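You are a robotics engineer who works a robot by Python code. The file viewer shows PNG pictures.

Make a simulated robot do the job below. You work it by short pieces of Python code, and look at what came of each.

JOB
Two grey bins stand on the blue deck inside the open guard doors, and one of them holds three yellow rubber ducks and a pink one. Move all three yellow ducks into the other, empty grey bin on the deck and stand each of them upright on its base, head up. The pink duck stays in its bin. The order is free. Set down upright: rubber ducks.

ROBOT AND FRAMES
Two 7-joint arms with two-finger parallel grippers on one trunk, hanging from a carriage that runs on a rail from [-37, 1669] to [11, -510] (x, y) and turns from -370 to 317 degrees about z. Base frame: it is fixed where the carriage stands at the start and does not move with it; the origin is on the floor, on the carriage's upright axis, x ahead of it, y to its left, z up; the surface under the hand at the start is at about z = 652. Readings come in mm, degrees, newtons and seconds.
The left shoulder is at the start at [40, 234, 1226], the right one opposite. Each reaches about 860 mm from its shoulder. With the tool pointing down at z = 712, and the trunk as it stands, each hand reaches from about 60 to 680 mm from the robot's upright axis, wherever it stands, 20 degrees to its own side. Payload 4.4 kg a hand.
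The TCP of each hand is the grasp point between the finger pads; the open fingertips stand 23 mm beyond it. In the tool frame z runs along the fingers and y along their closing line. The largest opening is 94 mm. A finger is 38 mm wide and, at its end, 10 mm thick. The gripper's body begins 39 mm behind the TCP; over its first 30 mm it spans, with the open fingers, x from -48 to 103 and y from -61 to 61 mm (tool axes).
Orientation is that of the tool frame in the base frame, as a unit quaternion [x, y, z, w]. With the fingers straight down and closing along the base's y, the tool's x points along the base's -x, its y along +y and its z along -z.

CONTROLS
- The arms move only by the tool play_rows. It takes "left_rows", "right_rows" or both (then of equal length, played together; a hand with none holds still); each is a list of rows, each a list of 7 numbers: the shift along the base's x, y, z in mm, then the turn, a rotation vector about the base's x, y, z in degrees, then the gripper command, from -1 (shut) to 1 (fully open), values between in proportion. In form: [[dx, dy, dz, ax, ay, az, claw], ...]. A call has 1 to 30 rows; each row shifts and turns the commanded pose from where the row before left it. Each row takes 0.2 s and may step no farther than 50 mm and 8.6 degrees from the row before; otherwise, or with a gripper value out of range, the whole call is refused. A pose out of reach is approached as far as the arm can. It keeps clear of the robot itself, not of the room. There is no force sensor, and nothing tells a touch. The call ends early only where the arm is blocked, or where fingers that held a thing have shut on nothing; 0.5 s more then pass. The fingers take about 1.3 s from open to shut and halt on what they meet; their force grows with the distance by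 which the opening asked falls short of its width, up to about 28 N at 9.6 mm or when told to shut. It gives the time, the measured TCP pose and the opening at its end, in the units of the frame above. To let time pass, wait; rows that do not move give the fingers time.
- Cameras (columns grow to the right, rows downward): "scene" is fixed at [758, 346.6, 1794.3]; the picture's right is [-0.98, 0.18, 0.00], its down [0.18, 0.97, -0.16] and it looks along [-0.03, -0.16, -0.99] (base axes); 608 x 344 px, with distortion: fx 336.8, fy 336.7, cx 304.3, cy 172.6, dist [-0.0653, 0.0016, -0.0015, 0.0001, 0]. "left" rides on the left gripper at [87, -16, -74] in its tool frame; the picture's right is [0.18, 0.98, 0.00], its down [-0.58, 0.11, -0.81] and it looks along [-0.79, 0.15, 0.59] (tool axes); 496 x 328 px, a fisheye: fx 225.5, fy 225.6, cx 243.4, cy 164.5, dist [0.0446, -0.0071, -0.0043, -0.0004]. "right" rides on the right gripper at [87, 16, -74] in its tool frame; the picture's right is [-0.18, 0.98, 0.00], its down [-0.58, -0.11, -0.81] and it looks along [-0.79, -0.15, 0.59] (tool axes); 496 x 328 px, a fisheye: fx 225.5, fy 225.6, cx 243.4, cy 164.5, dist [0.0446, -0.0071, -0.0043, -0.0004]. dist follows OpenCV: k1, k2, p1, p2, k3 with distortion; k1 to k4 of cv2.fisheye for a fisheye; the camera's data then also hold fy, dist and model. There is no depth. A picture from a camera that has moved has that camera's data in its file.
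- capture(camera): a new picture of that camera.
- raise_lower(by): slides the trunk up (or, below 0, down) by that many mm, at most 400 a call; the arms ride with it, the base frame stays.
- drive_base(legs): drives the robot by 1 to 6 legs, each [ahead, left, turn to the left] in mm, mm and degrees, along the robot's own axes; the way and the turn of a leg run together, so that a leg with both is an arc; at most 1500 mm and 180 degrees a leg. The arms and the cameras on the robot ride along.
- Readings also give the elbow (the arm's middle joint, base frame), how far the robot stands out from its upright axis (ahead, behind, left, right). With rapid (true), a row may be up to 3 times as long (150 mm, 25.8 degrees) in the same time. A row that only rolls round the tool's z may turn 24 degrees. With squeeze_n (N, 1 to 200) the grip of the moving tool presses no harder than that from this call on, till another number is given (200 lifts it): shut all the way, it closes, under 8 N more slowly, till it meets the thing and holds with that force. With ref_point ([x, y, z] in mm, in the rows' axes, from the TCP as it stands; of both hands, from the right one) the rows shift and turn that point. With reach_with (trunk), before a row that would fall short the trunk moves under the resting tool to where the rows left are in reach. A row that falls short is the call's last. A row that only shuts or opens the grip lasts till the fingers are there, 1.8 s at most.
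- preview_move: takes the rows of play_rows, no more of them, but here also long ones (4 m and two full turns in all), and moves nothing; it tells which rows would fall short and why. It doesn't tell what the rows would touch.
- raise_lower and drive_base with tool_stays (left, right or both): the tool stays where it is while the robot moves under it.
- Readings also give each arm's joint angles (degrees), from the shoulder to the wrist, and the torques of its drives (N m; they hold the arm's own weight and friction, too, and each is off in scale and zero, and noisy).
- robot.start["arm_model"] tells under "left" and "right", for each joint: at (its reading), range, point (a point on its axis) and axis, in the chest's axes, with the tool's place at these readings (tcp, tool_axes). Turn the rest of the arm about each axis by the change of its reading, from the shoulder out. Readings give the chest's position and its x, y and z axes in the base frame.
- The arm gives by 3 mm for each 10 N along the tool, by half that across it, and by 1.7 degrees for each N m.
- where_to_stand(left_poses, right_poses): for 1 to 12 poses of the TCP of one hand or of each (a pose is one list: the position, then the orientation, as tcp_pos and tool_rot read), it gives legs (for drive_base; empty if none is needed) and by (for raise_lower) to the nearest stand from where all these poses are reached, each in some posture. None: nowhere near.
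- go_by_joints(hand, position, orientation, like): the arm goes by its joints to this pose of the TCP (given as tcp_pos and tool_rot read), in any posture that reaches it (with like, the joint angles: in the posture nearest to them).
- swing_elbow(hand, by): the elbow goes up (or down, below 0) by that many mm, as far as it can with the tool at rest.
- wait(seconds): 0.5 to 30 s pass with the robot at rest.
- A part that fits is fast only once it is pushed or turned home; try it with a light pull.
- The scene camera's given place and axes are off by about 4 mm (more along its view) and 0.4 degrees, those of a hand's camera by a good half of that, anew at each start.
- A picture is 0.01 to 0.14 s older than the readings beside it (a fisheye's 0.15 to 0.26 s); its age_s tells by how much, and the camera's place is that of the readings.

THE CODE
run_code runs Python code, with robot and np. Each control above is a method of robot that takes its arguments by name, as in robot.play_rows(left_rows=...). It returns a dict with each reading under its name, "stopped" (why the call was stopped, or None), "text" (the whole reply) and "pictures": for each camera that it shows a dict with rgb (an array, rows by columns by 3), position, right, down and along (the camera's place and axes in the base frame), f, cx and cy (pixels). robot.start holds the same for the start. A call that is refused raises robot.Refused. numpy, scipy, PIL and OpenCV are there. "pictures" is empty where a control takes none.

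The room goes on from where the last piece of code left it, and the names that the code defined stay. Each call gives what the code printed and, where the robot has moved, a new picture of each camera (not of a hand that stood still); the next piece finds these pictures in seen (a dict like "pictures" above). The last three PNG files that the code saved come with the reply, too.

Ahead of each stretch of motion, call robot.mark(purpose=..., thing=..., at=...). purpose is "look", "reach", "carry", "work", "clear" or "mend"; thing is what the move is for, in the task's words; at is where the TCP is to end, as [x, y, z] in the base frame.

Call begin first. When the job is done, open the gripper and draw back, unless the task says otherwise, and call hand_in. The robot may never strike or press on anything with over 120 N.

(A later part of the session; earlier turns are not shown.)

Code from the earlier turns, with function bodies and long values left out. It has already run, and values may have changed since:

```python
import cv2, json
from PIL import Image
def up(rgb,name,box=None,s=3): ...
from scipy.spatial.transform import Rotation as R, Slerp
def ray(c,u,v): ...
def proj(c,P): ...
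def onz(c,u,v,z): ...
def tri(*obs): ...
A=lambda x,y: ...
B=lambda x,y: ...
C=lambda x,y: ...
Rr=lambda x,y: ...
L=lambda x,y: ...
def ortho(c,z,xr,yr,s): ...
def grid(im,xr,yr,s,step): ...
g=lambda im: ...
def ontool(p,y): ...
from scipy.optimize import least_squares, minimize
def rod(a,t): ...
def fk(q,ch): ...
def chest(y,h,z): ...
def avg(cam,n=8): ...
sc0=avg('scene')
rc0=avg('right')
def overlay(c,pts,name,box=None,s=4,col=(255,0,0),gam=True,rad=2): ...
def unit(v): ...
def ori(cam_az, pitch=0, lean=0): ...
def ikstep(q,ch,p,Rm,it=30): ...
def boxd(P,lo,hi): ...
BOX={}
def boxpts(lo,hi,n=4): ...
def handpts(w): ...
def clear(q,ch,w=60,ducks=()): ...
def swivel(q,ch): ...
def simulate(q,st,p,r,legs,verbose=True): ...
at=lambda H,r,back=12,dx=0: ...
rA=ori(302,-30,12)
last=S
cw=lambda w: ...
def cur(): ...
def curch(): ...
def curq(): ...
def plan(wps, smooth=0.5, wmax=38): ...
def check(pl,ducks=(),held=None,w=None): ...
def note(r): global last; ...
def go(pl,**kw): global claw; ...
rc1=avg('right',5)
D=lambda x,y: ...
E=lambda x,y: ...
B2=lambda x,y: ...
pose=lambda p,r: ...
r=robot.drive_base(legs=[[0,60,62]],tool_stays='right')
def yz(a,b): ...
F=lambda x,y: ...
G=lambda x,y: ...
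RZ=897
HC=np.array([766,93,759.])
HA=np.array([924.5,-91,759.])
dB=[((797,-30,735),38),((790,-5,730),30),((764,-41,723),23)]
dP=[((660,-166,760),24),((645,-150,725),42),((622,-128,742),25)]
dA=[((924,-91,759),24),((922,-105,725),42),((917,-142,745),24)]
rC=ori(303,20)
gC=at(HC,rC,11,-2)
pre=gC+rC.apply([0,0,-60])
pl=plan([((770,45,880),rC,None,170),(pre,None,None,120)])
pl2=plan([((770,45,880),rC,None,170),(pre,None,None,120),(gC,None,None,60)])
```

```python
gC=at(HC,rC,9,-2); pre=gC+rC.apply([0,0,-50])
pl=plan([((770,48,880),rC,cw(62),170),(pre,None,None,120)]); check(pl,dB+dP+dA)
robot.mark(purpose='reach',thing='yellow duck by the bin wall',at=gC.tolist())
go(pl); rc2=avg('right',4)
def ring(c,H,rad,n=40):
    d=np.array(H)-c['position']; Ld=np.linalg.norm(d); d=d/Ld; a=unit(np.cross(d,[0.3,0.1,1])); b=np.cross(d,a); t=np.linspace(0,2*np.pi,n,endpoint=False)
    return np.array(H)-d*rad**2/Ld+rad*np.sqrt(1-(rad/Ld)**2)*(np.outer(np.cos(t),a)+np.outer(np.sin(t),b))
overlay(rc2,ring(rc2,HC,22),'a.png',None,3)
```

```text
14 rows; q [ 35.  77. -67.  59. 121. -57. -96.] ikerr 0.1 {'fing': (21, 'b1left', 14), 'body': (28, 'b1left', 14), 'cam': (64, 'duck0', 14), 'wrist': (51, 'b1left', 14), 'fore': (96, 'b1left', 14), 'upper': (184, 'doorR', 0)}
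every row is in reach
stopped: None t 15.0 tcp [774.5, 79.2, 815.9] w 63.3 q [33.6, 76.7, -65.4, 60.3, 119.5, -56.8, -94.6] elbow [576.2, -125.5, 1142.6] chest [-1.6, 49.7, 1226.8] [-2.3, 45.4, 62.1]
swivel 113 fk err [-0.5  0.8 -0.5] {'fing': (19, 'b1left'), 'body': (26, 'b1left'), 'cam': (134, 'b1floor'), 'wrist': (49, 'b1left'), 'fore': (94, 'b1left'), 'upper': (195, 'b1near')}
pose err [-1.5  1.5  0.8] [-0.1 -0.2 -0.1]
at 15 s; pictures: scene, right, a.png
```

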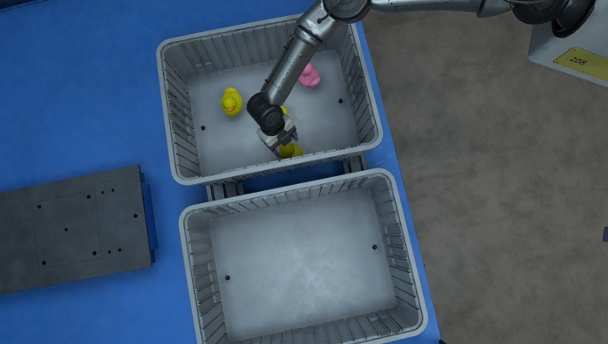

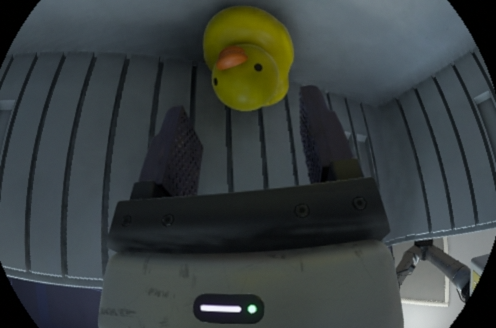

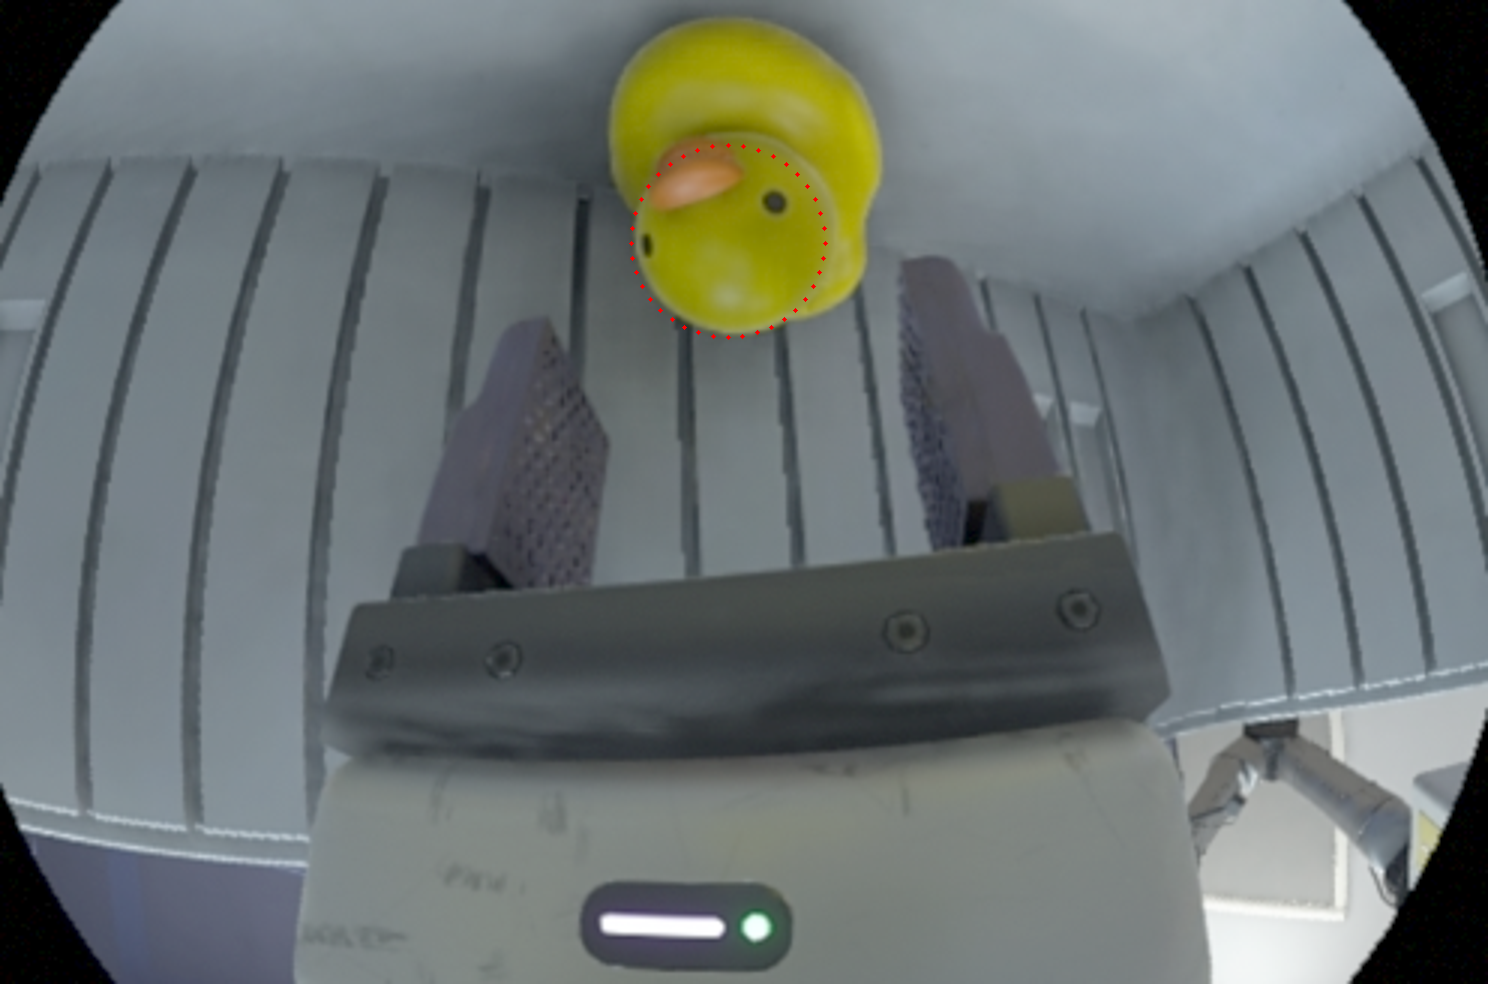

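```python
H2=lambda x,y:(rc2,x/3-.5,y/3-.5)
P,e=tri(D(1060,259),H2(737,232),H2(737,232),B2(856,818)); print(P,e,tri(D(1060,259),H2(737,232)))
assert np.linalg.norm(P-HC)<5
HC=P; gC=at(HC,rC,9,-2)
pl=plan([(gC,rC,None,70)],0.4); check(pl,dB+dP+dA)
go(pl); rc3=avg('right',3)
r=robot.play_rows(right_rows=[[0,0,0,0,0,0,-1]],squeeze_n=20); claw=-1; note(r)
gCp,gCr=cur(); rc4=avg('right',3)
overlay(rc3,ring(rc3,HC,22.5),'a.png',(120,0,380,220),4);overlay(rc4,ring(rc4,HC,22.5),'b.png',(120,0,380,220),4)
```

```text
[765.3  92.  757.9] [np.float64(2.3), np.float64(1.4), np.float64(1.4), np.float64(1.3)] (array([765.6,  90.8, 759.6]), [np.float64(1.6), np.float64(1.6)])
6 rows; q [ 32.  70. -66.  54. 120. -55. -97.] ikerr 0.1 {'fing': (8, 'b1left', 6), 'body': (15, 'b1left', 5), 'cam': (14, 'duck0', 6), 'wrist': (36, 'b1left', 5), 'fore': (65, 'b1left', 6), 'upper': (160, 'b1near', 6)}
every row is in reach
stopped: None t 16.7 tcp [765.2, 89.5, 766.1] w 63.3 q [31.5, 70.4, -64.9, 53.8, 119.6, -55.1, -97.5] elbow [572.5, -103.9, 1101.9] chest [-1.6, 49.7, 1226.7] [-2.3, 45.4, 62.1]
swivel 113 fk err [-0.4  0.2  0.1] {'fing': (9, 'b1left'), 'body': (16, 'b1left'), 'cam': (84, 'b1floor'), 'wrist': (37, 'b1left'), 'fore': (66, 'b1left'), 'upper': (159, 'b1near')}
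pose err [-0.8 -1.5 -0.9] [0.  0.3 0. ]
stopped: None t 18.3 tcp [764.8, 90.5, 766.9] w 44.4 q [31.5, 70.5, -64.8, 53.9, 119.5, -55.2, -97.5] elbow [572.4, -107.6, 1106.0] chest [-1.6, 49.8, 1226.8] [-2.3, 45.4, 62.1]
swivel 112 fk err [ 0.3 -0.8  0.3] {'fing': (14, 'b1left'), 'body': (16, 'b1left'), 'cam': (85, 'b1floor'), 'wrist': (37, 'b1left'), 'fore': (66, 'b1left'), 'upper': (160, 'b1near')}
at 18 s; pictures: scene, right, a.png, b.png
```

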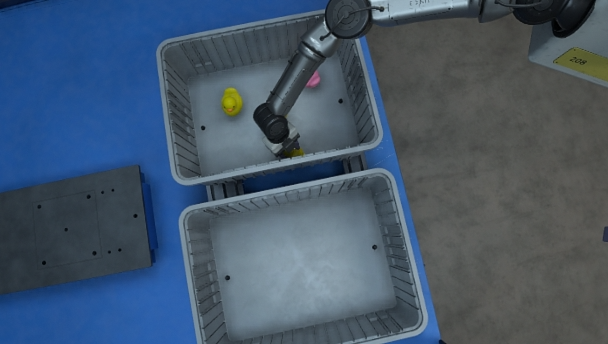

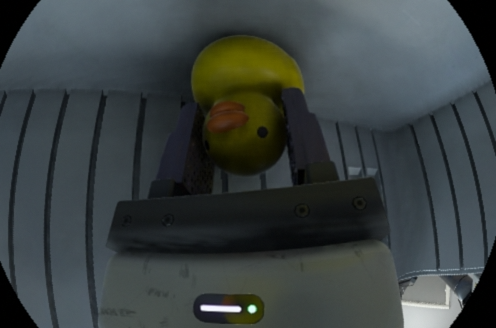

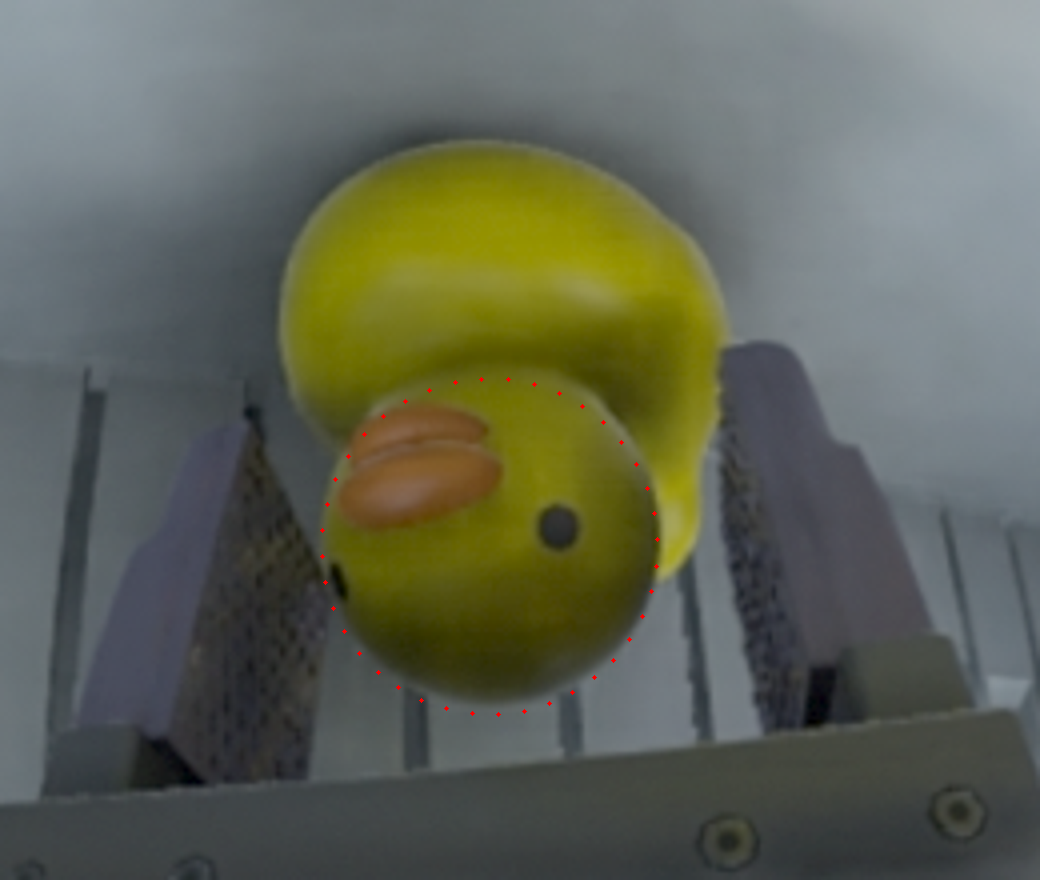

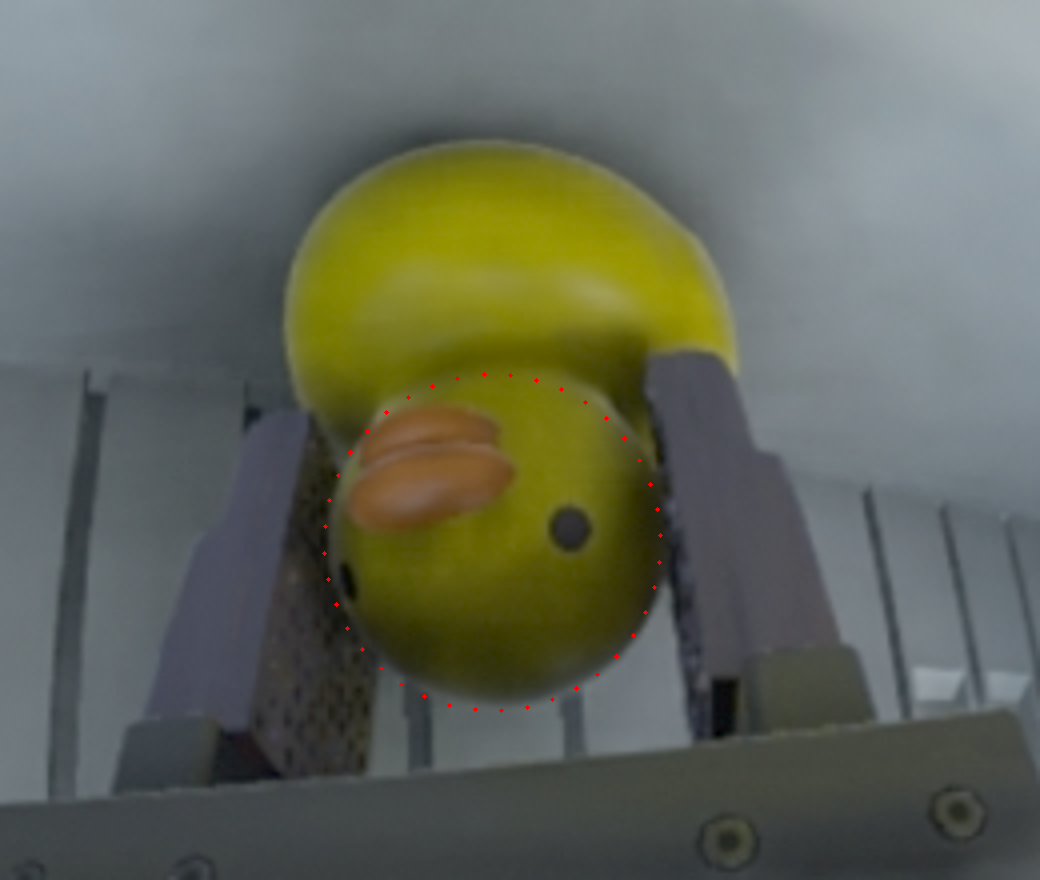

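```python
def sph(n=120):
    i=np.arange(n)+.5; z=1-2*i/n; a=i*2.39996; return np.c_[np.sqrt(1-z*z)*np.cos(a),np.sqrt(1-z*z)*np.sin(a),z]
# duck frame: origin head centre, x forward, z up
DUCK=np.vstack([sph()*22.5,sph()*[46,36,22]+[-13,0,-36],sph(60)*[12,22,14]+[-48,0,-20],[[30,0,0]]])
def heldpts(H,Rd,p,r): return r.inv().apply(Rd.apply(DUCK)+H-p)
hC=heldpts(HC,R.from_euler('z',-44,degrees=True),gCp,gCr)
putC=np.array([620,420,gCp[2]])
pl=plan([(gCp+[2,-8,30],rC,None,90),((755,65,975),None,None,200),((715,150,1010),None,None,220),((650,350,1010),None,None,220),((620,425,965),None,None,220),(putC+[0,0,70],None,None,200),(putC+[0,0,22],None,None,110)],0.6)
check(pl,dB+dP+dA,hC,45)
```

```text
24 rows; q [ 48.  40. -57.  56.  80. -64. -57.] ikerr 0.1 {'fing': (13, 'b1left', 0), 'body': (15, 'b1left', 0), 'cam': (13, 'duck0', 0), 'wrist': (37, 'b1left', 0), 'fore': (40, 'b2right', 24), 'upper': (88, 'b1near', 24), 'held': (0, 'b1left', 0)}
every row is in reach
at 18 s; pictures: scene
```

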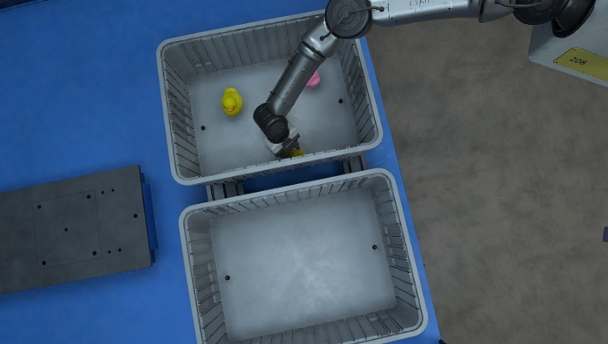

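```python
def heldclear(pl,h): return [round(min(boxd(R.from_quat(x[3:7]).apply(h)+x[:3],*b).min() for n,b in BOX.items() if 'floor' not in n)) for x in pl[1]]
putC=np.array([625,425,gCp[2]])
pl=plan([(gCp+[2,-9,28],rC,None,90),((755,62,990),None,None,200),((715,150,1015),None,None,220),((655,350,1015),None,None,220),((625,430,970),None,None,220),(putC+[0,0,70],None,None,200),(putC+[0,0,20],None,None,110)],0.6)
hc=heldclear(pl,hC); print(hc); assert min(hc[5:])>15
robot.mark(purpose='carry',thing='yellow duck from by the bin wall',at=putC.tolist())
go(pl); rc5=avg('right',3); overlay(rc5,[],'a.png',(120,0,380,220),4); overlay(rc5,[],'b.png',None,3)
```

```text
[0, 1, 4, 8, 12, 16, 20, 24, 30, 38, 43, 49, 52, 51, 58, 74, 95, 77, 61, 55, 55, 55, 55, 55, 55, 55]
stopped: None t 23.6 tcp [624.9, 424.8, 786.1] w 44.4 q [49.3, 38.2, -57.5, 52.0, 79.9, -63.3, -58.6] elbow [526.6, 95.7, 1037.0] chest [0.5, 48.2, 1227.4] [-2.3, 45.4, 62.1]
swivel 72 fk err [ 2.7 -1.2 -0.3] {'fing': (57, 'b2floor'), 'body': (60, 'b2near'), 'cam': (32, 'b2right'), 'wrist': (67, 'b2right'), 'fore': (40, 'b2right'), 'upper': (89, 'b1near')}
pose err [-0.1 -0.2 -0.8] [-0.1 -0.2 -0.1]
at 24 s; pictures: scene, right, a.png, b.png
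```

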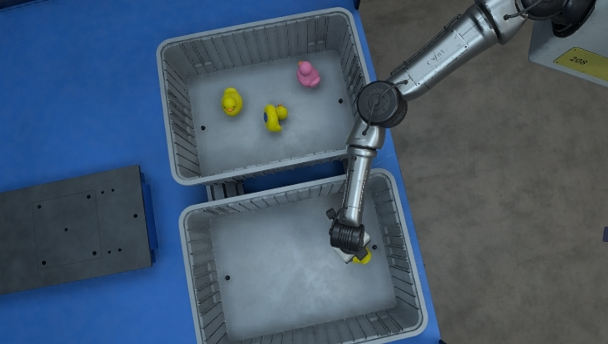

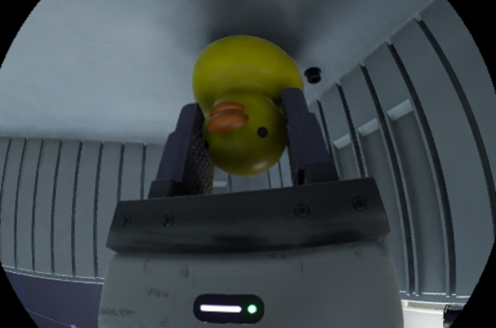

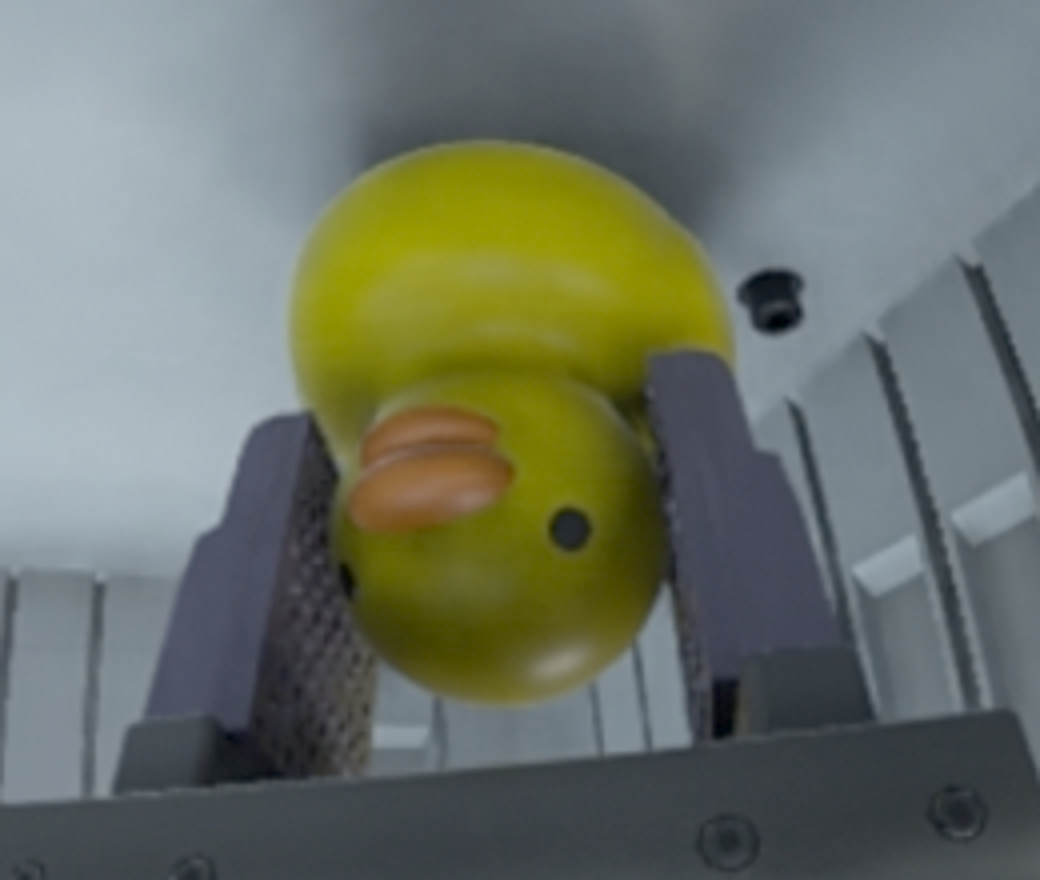

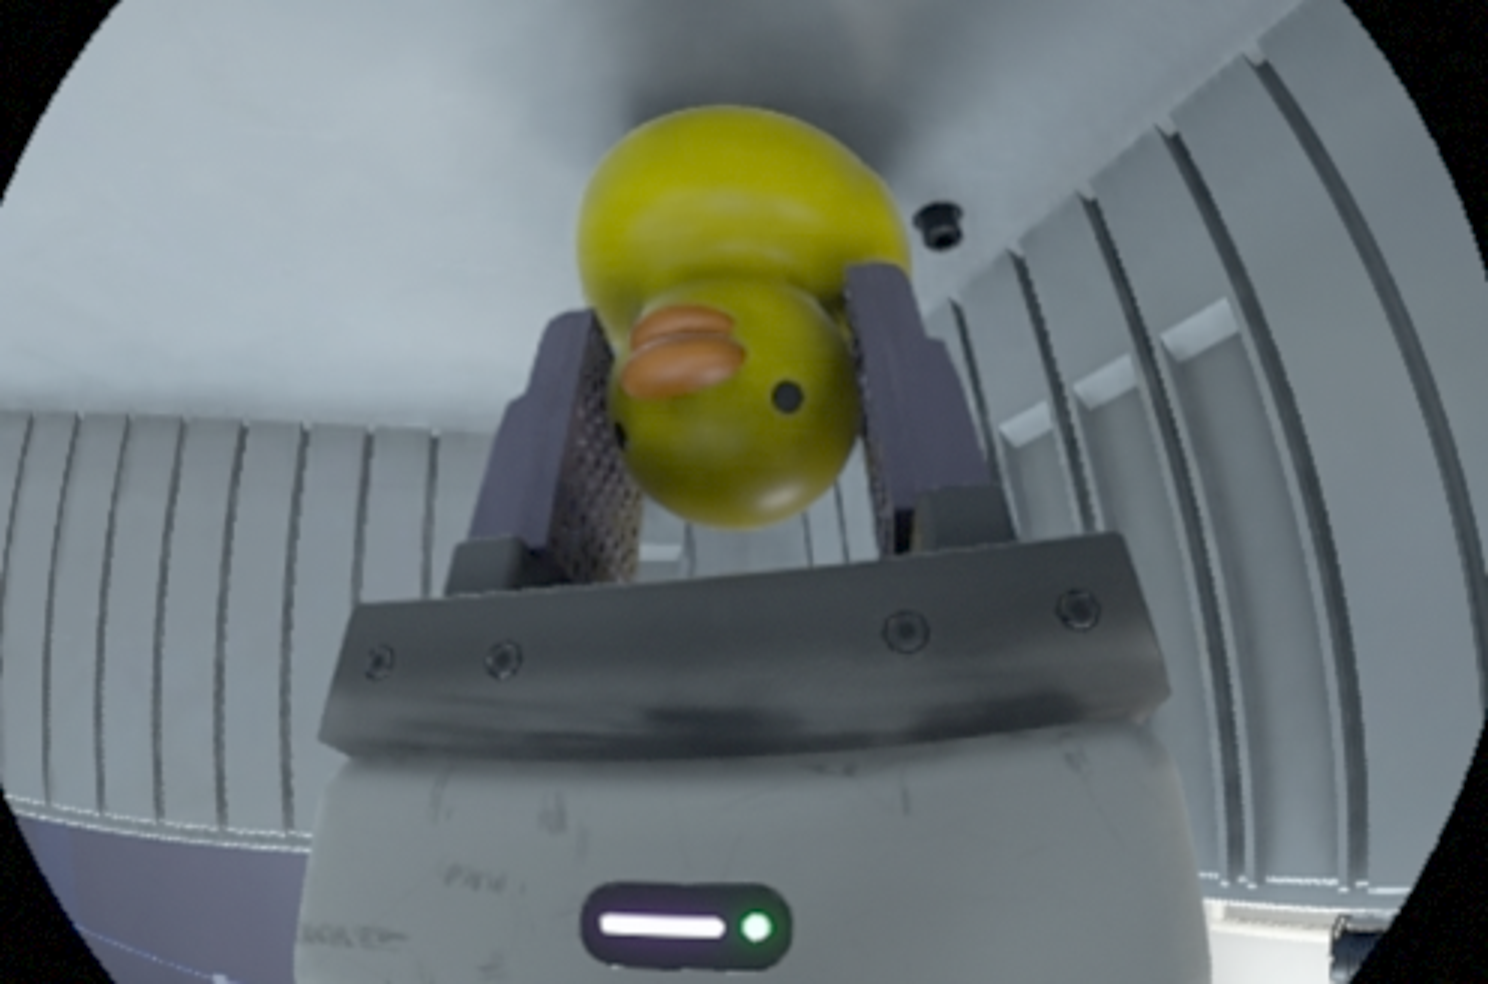

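```python
print('bolt top',tri((rc5,941/3-.5,236/3-.5),A(821,865)))
pl=plan([(putC+[0,0,-0.5],gCr,None,45)],0.3); go(pl)
robot.mark(purpose='clear',thing='yellow duck from by the bin wall',at=[640,400,880])
r=robot.play_rows(right_rows=[[0,0,0,0,0,0,cw(64)]]); claw=cw(64); note(r)
rc6=avg('right',3); overlay(rc6,[],'a.png',(120,0,380,220),4)
```

```text
bolt top (array([549. , 443.5, 705.4]), [np.float64(2.1), np.float64(2.1)])
stopped: None t 24.7 tcp [627.0, 424.9, 767.5] w 44.4 q [48.8, 36.1, -56.9, 47.3, 80.7, -62.2, -62.1] elbow [520.4, 103.2, 1034.2] chest [0.5, 48.2, 1227.4] [-2.3, 45.4, 62.1]
swivel 72 fk err [ 1.9 -1.7  0.2] {'fing': (38, 'b2floor'), 'body': (62, 'b2near'), 'cam': (31, 'b2right'), 'wrist': (61, 'b2right'), 'fore': (27, 'b2right'), 'upper': (82, 'b1near')}
pose err [ 2.  -0.1  1.1] [-0.1 -0.1 -0. ]
stopped: None t 25.5 tcp [627.0, 424.7, 767.3] w 64.6 q [48.8, 36.1, -56.9, 47.3, 80.7, -62.1, -62.1] elbow [520.4, 103.2, 1034.2] chest [0.5, 48.2, 1227.4] [-2.3, 45.4, 62.1]
swivel 72 fk err [ 2.  -1.3  0.5] {'fing': (39, 'b2floor'), 'body': (62, 'b2near'), 'cam': (31, 'b2right'), 'wrist': (61, 'b2right'), 'fore': (27, 'b2right'), 'upper': (82, 'b1near')}
at 26 s; pictures: scene, right, a.png
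```

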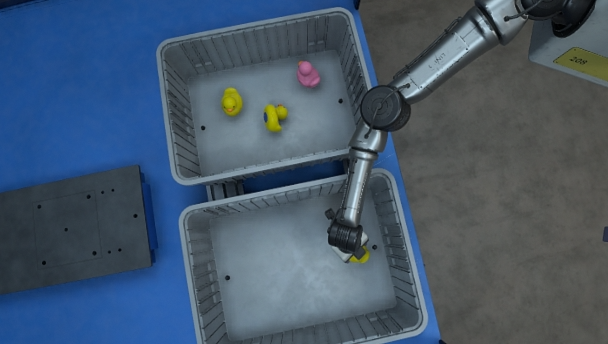

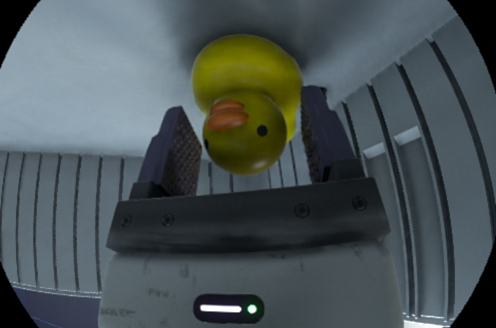

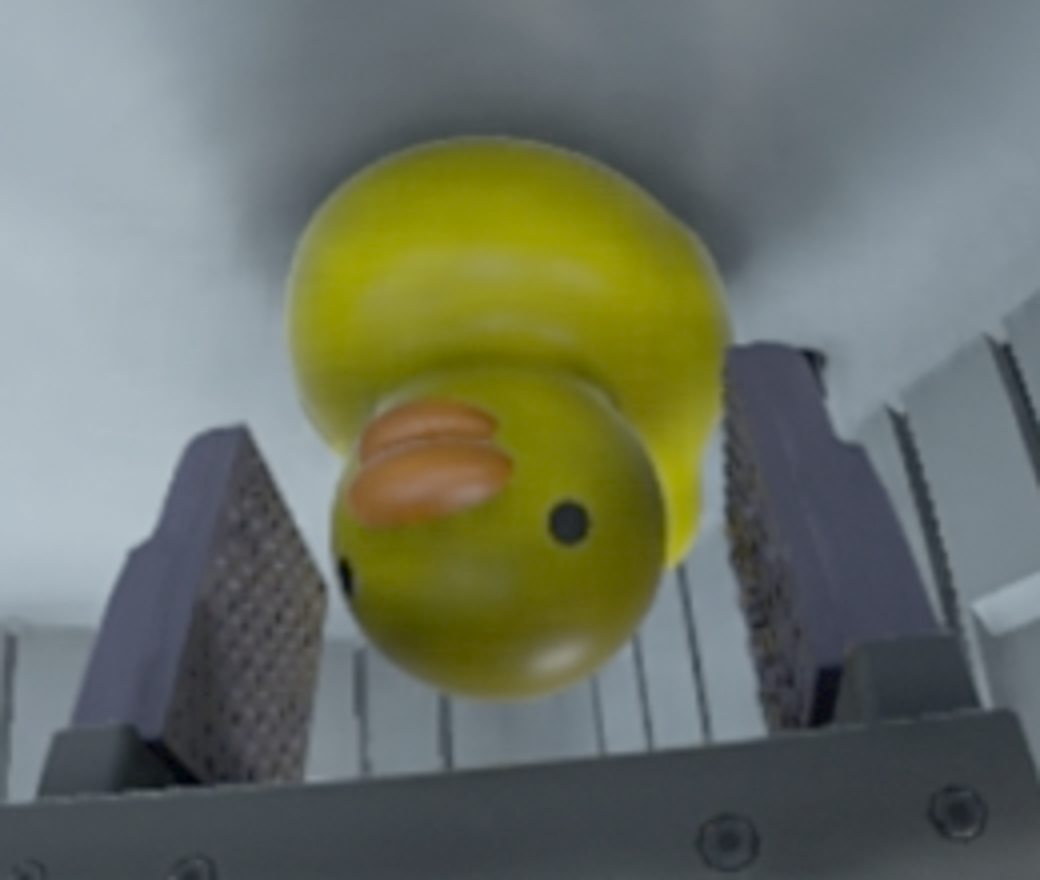

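```python
def ell(X,r):
    r=np.array(r); k0=np.linalg.norm(X/r,axis=-1); k1=np.linalg.norm(X/r**2,axis=-1); return k0*(k0-1)/np.maximum(k1,1e-9)
def smin(a,b,k):
    h=np.clip(.5+.5*(b-a)/k,0,1); return b+(a-b)*h-k*h*(1-h)
SH0=dict(hr=22.5,bx=-11,bz=-38,ba=45,bb=33,bc=23,tx=-46,tz=-24,ta=19,tb=20,tc=10,tt=45,wx=-14,wy=28,wz=-36,wa=22,wb=8,wc=12,kx=20,kz=0,ka=10,kb=10,kc=6,base=-59)
KEYS=list(SH0)
def sdfparts(X,s):
    body=ell(X-[s['bx'],0,s['bz']],[s['ba'],s['bb'],s['bc']])
    T=(X-[s['tx'],0,s['tz']])@R.from_euler('y',s['tt'],degrees=True).as_matrix()
    body=smin(body,ell(T,[s['ta'],s['tb'],s['tc']]),8)
    Y=X.copy();Y[...,1]=abs(Y[...,1]); body=smin(body,ell(Y-[s['wx'],s['wy'],s['wz']],[s['wa'],s['wb'],s['wc']]),2)
    body=np.maximum(body,s['base']-X[...,2])
    return body,np.linalg.norm(X,axis=-1)-s['hr'],ell(X-[s['kx'],0,s['kz']],[s['ka'],s['kb'],s['kc']])
def sdf(X,s):
    b,h,k=sdfparts(X,s); return np.minimum(smin(b,h,3),k)
def contour(c,P,n=90,excl=None,S_=4):
    im=cv2.resize(c['rgb'],None,fx=S_,fy=S_,interpolation=cv2.INTER_CUBIC).astype(np.float32)
    y=im[...,0]-im[...,2]
    hi=cv2.dilate(y,np.ones((4*S_+1,)*2,np.uint8)); lo=cv2.erode(y,np.ones((4*S_+1,)*2,np.uint8))
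    m=((y>(hi+lo)/2)&(hi>15)|(lo>8)).astype(np.uint8)
    u,v=(proj(c,P)[0]+.5)*S_
    cs=cv2.findContours(m,cv2.RETR_EXTERNAL,cv2.CHAIN_APPROX_NONE)[0]
    k=max(cs,key=lambda k:cv2.pointPolygonTest(k,(float(u),float(v)),True))[:,0]
    k=(k[np.linspace(0,len(k)-1,n).astype(int)]+.5)/S_-.5
    k=k[k[:,1]>1.5]
    if excl: k=k[~excl(k)]
    return k
HC0=np.array([765,91,758.])
obs=[('A',sc0,contour(sc0,HA,50)),('B',sc0,contour(sc0,(795,-28,735),60)),('A',rc0,contour(rc0,HA,60,lambda k:k[:,1]>188)),('B',rc0,contour(rc0,(795,-28,735),80)),
     ('A',rc1,contour(rc1,HA,70)),('B',rc1,contour(rc1,(795,-28,735),80)),('C',rc1,contour(rc1,HC0,80)),('C',rc2,contour(rc2,HC0,90))]
rays=[(n,c['position'],np.array([ray(c,*p)[1] for p in k]),c) for n,c,k in obs]
def poses(x):
    return {'A':(x[0:3],R.from_euler('z',x[3],degrees=True)),'C':(x[4:7],R.from_euler('z',x[7],degrees=True)),'B':(x[8:11],R.from_euler('ZYX',x[11:14],degrees=True))}
def sil(o,Dd,H,Rd,s):
    t=((H-o)@Dd.T)[:,None]+np.arange(-75,76,2.5); X=(o+Dd[:,None]*t[...,None]-H)@Rd.as_matrix(); return sdf(X,s).min(1)
x0=np.r_[HA,84,HC0,-44,764,-41,723,-90,0,108,[SH0[k] for k in KEYS],np.zeros(2*len(rays))]
def res(x):
    s=dict(zip(KEYS,x[14:])); ps=poses(x); off=x[14+len(KEYS):].reshape(-1,2); out=[]
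    for (n,o,Dd,c),f in zip(rays,off): out.append(sil(o+f[0]*c['right']+f[1]*c['down'],Dd,*ps[n],s)*(0.5 if c is sc0 else 1))
    return np.r_[np.concatenate(out),0.15*(x-x0)[14:14+len(KEYS)],0.4*off.ravel(),x[2]-x[6]]
fit=least_squares(res,x0,loss='soft_l1',f_scale=1,max_nfev=30)
SH=dict(zip(KEYS,fit.x[14:])); print({k:round(float(v),1) for k,v in SH.items()}); print(fit.x[:14],fit.x[14+len(KEYS):],np.sqrt(np.mean(fit.fun**2)))
PS=poses(fit.x)
tiles=[]
for (n,c,k),f in zip(obs,fit.x[14+len(KEYS):].reshape(-1,2)):
    m=k.mean(0); h=max(np.ptp(k,axis=0))*0.7; us=np.linspace(m[0]-h,m[0]+h,300); vs=np.linspace(m[1]-h,m[1]+h,300); U,V=np.meshgrid(us,vs)
    t=cv2.remap(g(c['rgb']),U.astype(np.float32),V.astype(np.float32),cv2.INTER_CUBIC)
    Dd=np.array([ray(c,u,v)[1] for u,v in zip(U[2::5,2::5].ravel(),V[2::5,2::5].ravel())])
    d=cv2.resize(sil(c['position']+f[0]*c['right']+f[1]*c['down'],Dd,*PS[n],SH).reshape(60,60),(300,300))
    cv2.drawContours(t,cv2.findContours((d<0).astype(np.uint8),cv2.RETR_LIST,cv2.CHAIN_APPROX_NONE)[0],-1,(255,0,0),1); tiles.append(t)
Image.fromarray(np.vstack([np.hstack(tiles[:4]),np.hstack(tiles[4:])])).save('a.png')
```

```text
{'hr': 21.4, 'bx': -13.3, 'bz': -36.6, 'ba': 41.7, 'bb': 33.2, 'bc': 20.4, 'tx': -44.2, 'tz': -25.4, 'ta': 19.7, 'tb': 22.2, 'tc': 10.1, 'tt': 50.6, 'wx': -14.1, 'wy': 25.5, 'wz': -35.0, 'wa': 21.9, 'wb': 7.7, 'wc': 12.9, 'kx': 18.6, 'kz': 0.7, 'ka': 9.1, 'kb': 11.3, 'kc': 7.1, 'base': -59.0}
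[922.4 -90.2 762.3  84.5 766.6  86.9 762.5 -44.1 764.8 -40.9 731.3 -92.4 -13.2 113.5] [ 0.5  0.4  0.8 -1.8  1.2  3.2  1.7  1.6 -1.5 -0.7  1.  -1.5 -3.6 -1.3  0.   0.5] 0.7378144495764267
at 26 s; pictures: a.png
```

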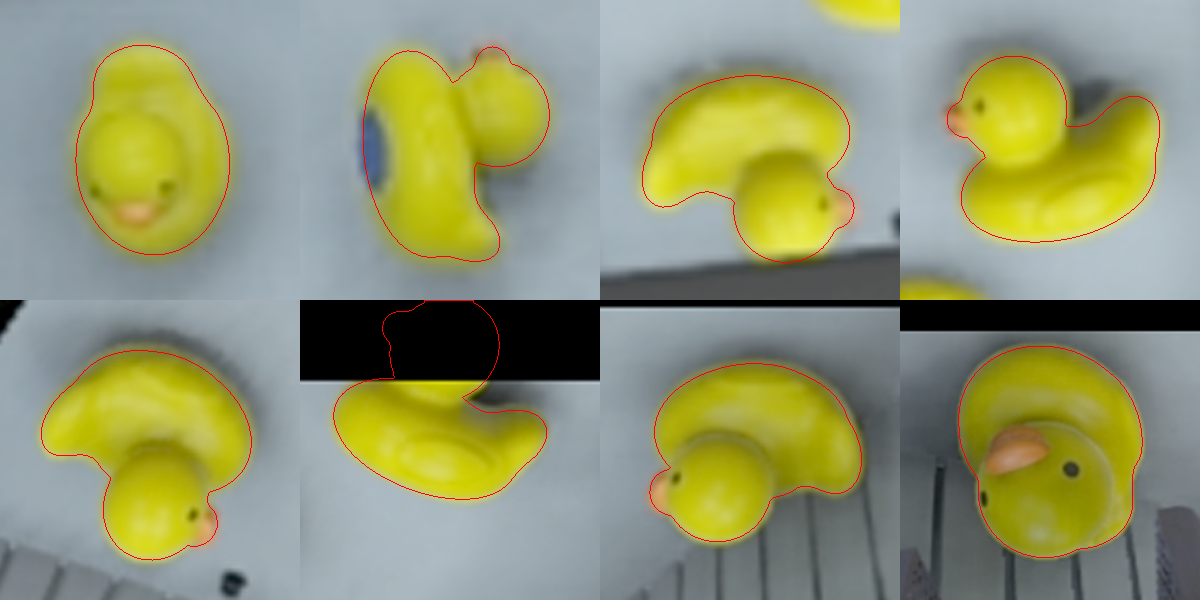

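```python
def res2(x): return np.r_[res(x),30*(x[14]-22.5),3*(x[4:7]-[765,91.5,757.5])]
fit=least_squares(res2,fit.x,max_nfev=20)
SH=dict(zip(KEYS,fit.x[14:])); print({k:round(float(v),1) for k,v in SH.items()}); print(fit.x[:14],fit.x[14+len(KEYS):],np.sqrt(np.mean(fit.fun**2)))
PS=poses(fit.x)
def surf(s):
    X=boxpts((-70,-42,-66),(40,42,28),50); return X[abs(sdf(X,s)+0.5)<0.6]
DS=surf(SH); print(len(DS),DS.min(0),DS.max(0))
for n in PS: print(n,'lowest',(PS[n][1].apply(DS)+PS[n][0])[:,2].min())
def fingers(w):
    return np.vstack([np.stack(np.meshgrid(np.linspace(-19,19,11),s*np.linspace(w/2,w/2+10,4),np.linspace(-2,23,7)),-1).reshape(-1,3) for s in(1,-1)]+[np.stack(np.meshgrid([-19,0,19],s*np.linspace(w/2,w/2+13,4),np.linspace(-39,-2,7)),-1).reshape(-1,3) for s in(1,-1)])
def fclear(p,r,H,Rd,ws):
    W=r.apply(np.vstack([fingers(w) for w in ws]))+p
    return sdfparts(Rd.inv().apply(W-H),SH)[0].min(),W[:,2].min()
HA,RA=PS['A']; sh=fk(curq(),curch())[2][1]; print(sh)
out=[]
for az in (295,305,315,325,340):
  for pit in (-20,-28,-36,-44):
    for le in (0,8,15,22):
        r=ori(az,pit,le); best=max((fclear(at(HA,r,11,dx),r,HA,RA,(45,60))[0],dx) for dx in (0,3,6))
        p=at(HA,r,11,best[1]); wr=p+r.apply([0,0,-162]); hd=np.linalg.norm((wr-sh)[:2])
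        beak=abs(r.inv().apply(RA.apply(DS[(DS[:,2]>-8)&(DS[:,0]>20)]))[:,1]).max()
        out.append((az,pit,le,best[1],round(best[0],1),round(beak,1),round(hd),round(wr[2]+np.sqrt(max(682**2-hd**2,0)))))
for o in sorted([o for o in out if o[4]>1.5],key=lambda o:-o[-1])[:20]: print(*o)
```

```text
{'hr': 22.5, 'bx': -12.0, 'bz': -37.1, 'ba': 41.3, 'bb': 33.6, 'bc': 17.4, 'tx': -40.4, 'tz': -32.1, 'ta': 28.7, 'tb': 24.9, 'tc': 11.6, 'tt': 55.2, 'wx': -14.3, 'wy': 21.7, 'wz': -34.8, 'wa': 27.1, 'wb': 12.7, 'wc': 14.3, 'kx': 19.1, 'kz': 1.8, 'ka': 8.9, 'kb': 11.6, 'kc': 6.3, 'base': -59.0}
[926.  -90.5 757.3  84.6 765.4  90.9 757.7 -43.8 767.4 -40.8 727.8 -90.8 -11.2 108.5] [-2.   2.5 -2.8  0.2  1.2  1.5  1.5 -0.2 -1.  -1.7  1.2 -2.9  0.1 -2.7 -0.8  0.1] 0.7241006528558719
3280 [-58.8 -33.4 -56.4] [28.8 33.4 22.2]
A lowest 700.8628159949338
C lowest 701.2667972935322
B lowest 702.1086674679719
[ 226.5  -25.8 1227.4]
325 -44 0 6 3.4 26.0 605 1201
325 -36 0 6 3.9 26.0 620 1184
340 -28 0 3 2.7 27.2 627 1180
315 -44 0 6 3.6 24.7 618 1175
315 -36 0 6 3.5 24.7 631 1159
325 -28 0 6 4.5 26.0 638 1155
305 -44 0 6 3.0 22.9 634 1138
315 -28 0 6 3.9 24.7 646 1132
305 -20 8 6 1.6 23.4 650 1126
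340 -20 0 6 3.2 27.2 651 1126
305 -36 0 6 3.2 22.9 644 1125
295 -20 8 6 2.4 21.1 656 1107
325 -20 0 6 4.6 26.0 657 1107
305 -28 0 6 4.0 22.9 656 1100
295 -44 0 6 3.0 20.4 652 1087
315 -20 0 6 4.9 24.7 662 1085
295 -36 0 6 3.5 20.4 659 1076
305 -20 0 6 5.2 22.9 669 1054
295 -28 0 6 4.4 20.4 667 1053
295 -20 0 6 5.8 20.4 677 1004
at 26 s; pictures: none, as the robot has not moved
```

```python
HB,RB=PS['B']; print('f,s,u',RB.as_matrix().T.round(2).tolist())
# tool in the duck frame: z=-s (from the upper side), x=+u, y=z cross x
T0=R.from_matrix(np.array([[0,0,1],[-1,0,0],[0,-1,0]],float).T)
def gB(RB,e,psi=0,rho=0): return RB*R.from_euler('z',psi,degrees=True)*T0*R.from_euler('y',-e,degrees=True)*R.from_euler('z',rho,degrees=True)
for e in (0,5,10,15,20):
  for psi in (0,8):
    r=gB(RB,e,psi); line=[]
    for t in (8,11,14):
        C0=HB+RB.apply([3,0,0])
        best=max((round(min(a,b-702),1),dx) for dx in range(0,12) for a,b in [fclear(at(C0,r,23-t,dx),r,HB,RB,(51,62))])
        line.append((t,float(best[0]),best[1]))
    print(e,psi,r.apply([0,0,-1]).round(2).tolist(),r.apply([1,0,0]).round(2).tolist(),line)
rA=ori(303,-38,3); gA=at(HA,rA,11,6); rAp=ori(345,-38,3)
st=(48,62.2,1227)
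rB=gB(RB,10); pB=at(HB,rB,12,6)
qB=simulate(curq(),st,*cur(),[('up',None,(640,415,935),None),('over',None,(760,150,950),ori(303,-15)),('overA',None,gA+[-20,32,145],rA),('dn',(48,62.2,1127),gA+[-20,32,45],None),('A',None,gA,None),('lift',(48,62.2,1247),gA+[0,0,120],None),('up',None,(890,0,1005),None),('over',None,(810,350,1005),rAp),('put',None,(810,350,771),None),('up',None,(760,350,940),None),('x',None,(750,150,950),ori(270,0)),('overB',None,(720,-35,880),rB),('B',None,pB,None)])
```

```text
f,s,u [[-0.01, -0.98, 0.19], [-0.32, 0.19, 0.93], [-0.95, -0.05, -0.31]]
0 0 [-0.32, 0.19, 0.93] [-0.95, -0.05, -0.31] [(8, 2.9, 7), (11, 1.1, 4), (14, -1.1, 2)]
0 8 [-0.31, 0.32, 0.89] [-0.95, -0.05, -0.31] [(8, -1.1, 4), (11, -3.2, 2), (14, -5.2, 0)]
5 0 [-0.4, 0.18, 0.9] [-0.92, -0.07, -0.39] [(8, 1.8, 5), (11, -0.1, 3), (14, -1.8, 0)]
5 8 [-0.39, 0.32, 0.86] [-0.92, -0.08, -0.39] [(8, -1.5, 1), (11, -3.7, 0), (14, -6.2, 0)]
10 0 [-0.48, 0.18, 0.86] [-0.88, -0.08, -0.47] [(8, 0.6, 4), (11, -0.9, 2), (14, -2.5, 0)]
10 8 [-0.47, 0.31, 0.83] [-0.88, -0.1, -0.46] [(8, -2.2, 0), (11, -4.6, 0), (14, -7.1, 0)]
15 0 [-0.55, 0.17, 0.82] [-0.84, -0.1, -0.54] [(8, -0.5, 4), (11, -1.9, 2), (14, -3.3, 0)]
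15 8 [-0.55, 0.3, 0.78] [-0.84, -0.13, -0.53] [(8, -3.2, 0), (11, -5.5, 0), (14, -7.9, 0)]
20 0 [-0.62, 0.16, 0.77] [-0.78, -0.11, -0.61] [(8, -1.1, 3), (11, -2.7, 1), (14, -3.9, 0)]
20 8 [-0.62, 0.29, 0.73] [-0.79, -0.16, -0.6] [(8, -4.0, 0), (11, -6.2, 0), (14, -8.4, 0)]
up q [ 57.  48. -55.  70.  82. -77. -48.] err 0.0 sw 71 elb [ 567.   58. 1096.] {'cam': (29, 'b2right'), 'fore': (36, 'b2right')}
over q [ 53.  76. -63.  83.  70. -89. -54.] err 0.0 sw 92 elb [ 588. -100. 1166.] {'fing': (21, 'b2right')}
overA q [ 46.  80. -70.  56.  56. -70. -73.] err 0.0 sw 108 elb [ 582. -129. 1168.] {'fing': (19, 'b1left')}
dn q [ 46.  80. -70.  56.  56. -70. -73.] err 0.0 sw 108 elb [ 582. -129. 1068.] {}
A q [ 43.  74. -70.  41.  60. -61. -79.] err 0.1 sw 112 elb [ 581. -102. 1035.] {'fing': (37, 'b1floor')}
lift q [ 43.  74. -70.  41.  60. -61. -79.] err 0.1 sw 112 elb [ 581. -102. 1155.] {}
up q [ 54.  81. -66.  65.  52. -85. -72.] err 0.0 sw 98 elb [ 585. -126. 1206.] {}
over q [ 68.  50. -69.  61.  38. -82. -91.] err 0.0 sw 80 elb [ 577.   71. 1159.] {}
put q [ 57.  26. -73.  14.  38. -47. -92.] err 13.1 sw 86 elb [ 486.  172. 1063.] {'fing': (36, 'b2right'), 'body': (33, 'b2right'), 'cam': (34, 'b2right'), 'fore': (31, 'b2right')}
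up q [ 64.  50. -76.  68.  38. -81. -79.] err 5.0 sw 87 elb [ 575.   61. 1140.] {'fing': (40, 'b2right'), 'body': (37, 'b2right'), 'cam': (39, 'b2right'), 'fore': (40, 'b2right')}
x q [ 44.  78. -57.  82.  83. -77. -26.] err 0.0 sw 94 elb [ 583. -121. 1187.] {'fing': (12, 'b2right')}
overB q [ 27.  97. -76. 105.  43. -52. 101.] err 0.1 sw 132 elb [ 556. -202. 1267.] {'fing': (11, 'b1left')}
B q [ 23.  78. -80.  77.  38. -40. 101.] err 0.0 sw 135 elb [ 565. -150. 1148.] {'fing': (-2, 'b1floor'), 'cam': (29, 'b1floor')}
at 26 s; pictures: none, as the robot has not moved
```

```python
preA=gA+rA.apply([0,0,-50]); p0=cur()[0]
pl=plan([(p0+[3,-4,45],None,None,130),((645,405,950),ori(303,8),None,220),((690,300,975),ori(303,-4),None,220),((790,130,975),ori(303,-25,2),None,220),(preA+[0,0,100],rA,cw(62),220)],0.6)
check(pl,dB+dP+dA); assert 'every row is in reach' in robot.preview_move(right_rows=pl[0])['text']
robot.mark(purpose='reach',thing='far yellow duck',at=gA.tolist())
go(pl)
assert last['stopped'] is None and last['right_elbow'][2]>1110
note(robot.raise_lower(by=-100))
rc7=avg('right',4); overlay(rc7,np.vstack([ring(rc7,HA,22.5),ring(rc7,HB,22.5)]),'a.png',None,3)
```

```text
21 rows; q [ 48.  80. -75.  56.  58. -68. -72.] ikerr 0.1 {'fing': (38, 'b2floor', 0), 'body': (60, 'b2near', 0), 'cam': (29, 'b2right', 4), 'wrist': (62, 'b2right', 0), 'fore': (28, 'b2right', 0), 'upper': (81, 'b1near', 0)}
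every row is in reach
stopped: None t 30.1 tcp [905.6, -67.8, 909.0] w 61.3 q [45.8, 80.1, -71.9, 55.3, 57.8, -68.5, -73.2] elbow [579.3, -127.6, 1168.9] chest [-0.4, 48.9, 1226.8] [-2.3, 45.4, 62.1]
swivel 111 fk err [ 0.7  0.4 -0.6] {'fing': (110, 'b1far'), 'body': (134, 'b1left'), 'cam': (167, 'b1right'), 'wrist': (127, 'b1left'), 'fore': (155, 'b1left'), 'upper': (225, 'b1near')}
pose err [ 0.1 -3.1  0. ] [-0.2  0.2  0.1]
stopped: None t 31.9 tcp [905.8, -66.9, 809.5] w 61.3 q [49.5, 80.4, -76.7, 55.5, 58.9, -67.9, -72.8] elbow [582.5, -126.9, 1070.8] chest [-1.2, 48.6, 1127.5] [-2.3, 45.4, 62.1]
swivel 112 fk err [ 0.  -0.2  1.1] {'fing': (78, 'b1floor'), 'body': (115, 'b1floor'), 'cam': (114, 'b1right'), 'wrist': (77, 'b1left'), 'fore': (102, 'b1left'), 'upper': (130, 'b1near')}
at 32 s; pictures: scene, right, left, a.png
```

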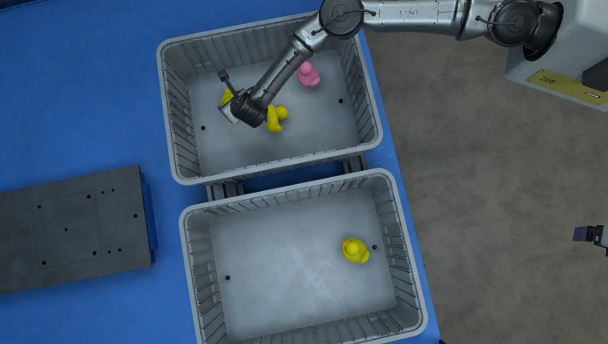

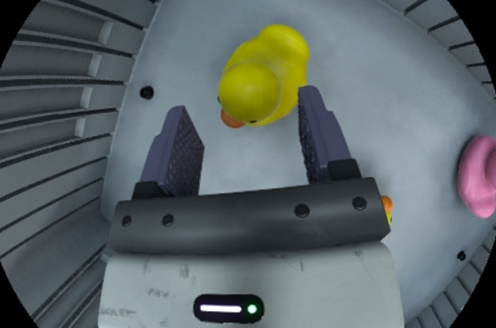

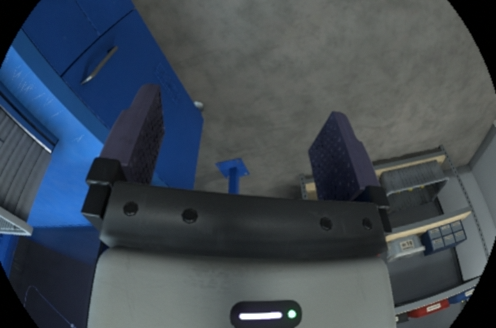

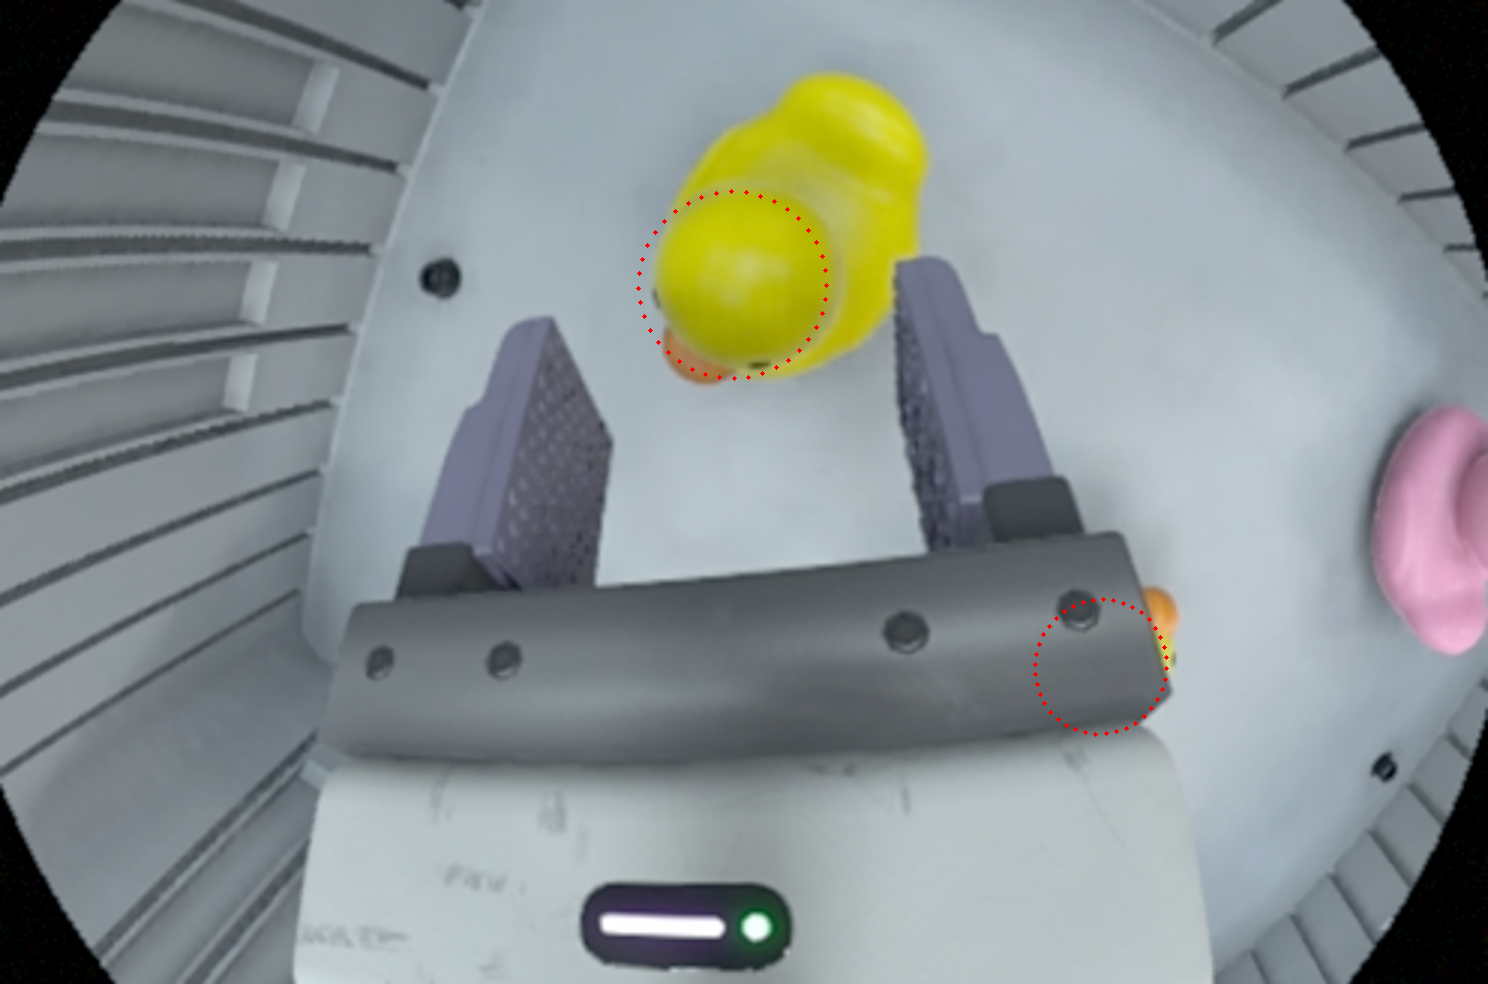

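```python
o,d=ray(rc4,120+502/4-.5,534/4-.5); o=gCr.inv().apply(o-gCp); d=gCr.inv().apply(d); print('held C head in tool',o+d*np.linalg.norm(HC-rc4['position']), gCr.inv().apply(HC-gCp))
HA2=onz(rc7,750/3-.5,277/3-.5,757.5); print(HA2)
print('bolt',onz(rc7,440/3-.5,278/3-.5,703),onz(rc7,1384/3-.5,767/3-.5,703),'beak',onz(rc7,690/3-.5,372/3-.5,759),'tail',onz(rc7,870/3-.5,85/3-.5,748))
gA=at(HA2,rA,11,5); print(gA,fclear(gA,rA,HA2,RA,(45,61)))
pl=plan([(gA,rA,None,70)],0.4); check(pl,dB+dP)
```

```text
held C head in tool [2.8 0.2 9.6] [ 2.2 -1.3  8.8]
[923.  -94.2 757.5]
bolt [1032.6  -46.4  703. ] [555.1 -58.7 703. ] beak [925.6 -67.  759. ] tail [ 919.6 -151.9  748. ]
[920.9 -92.1 769.2] (np.float64(1.4574350543021592), np.float64(737.7672970974211))
6 rows; q [ 46.  75. -78.  42.  63. -60. -78.] ikerr 0.1 {'fing': (37, 'b1floor', 6), 'body': (43, 'duck0', 6), 'cam': (86, 'b1right', 6), 'wrist': (60, 'duck0', 6), 'fore': (88, 'b1near', 6), 'upper': (103, 'b1near', 6)}
every row is in reach
at 32 s; pictures: scene
```

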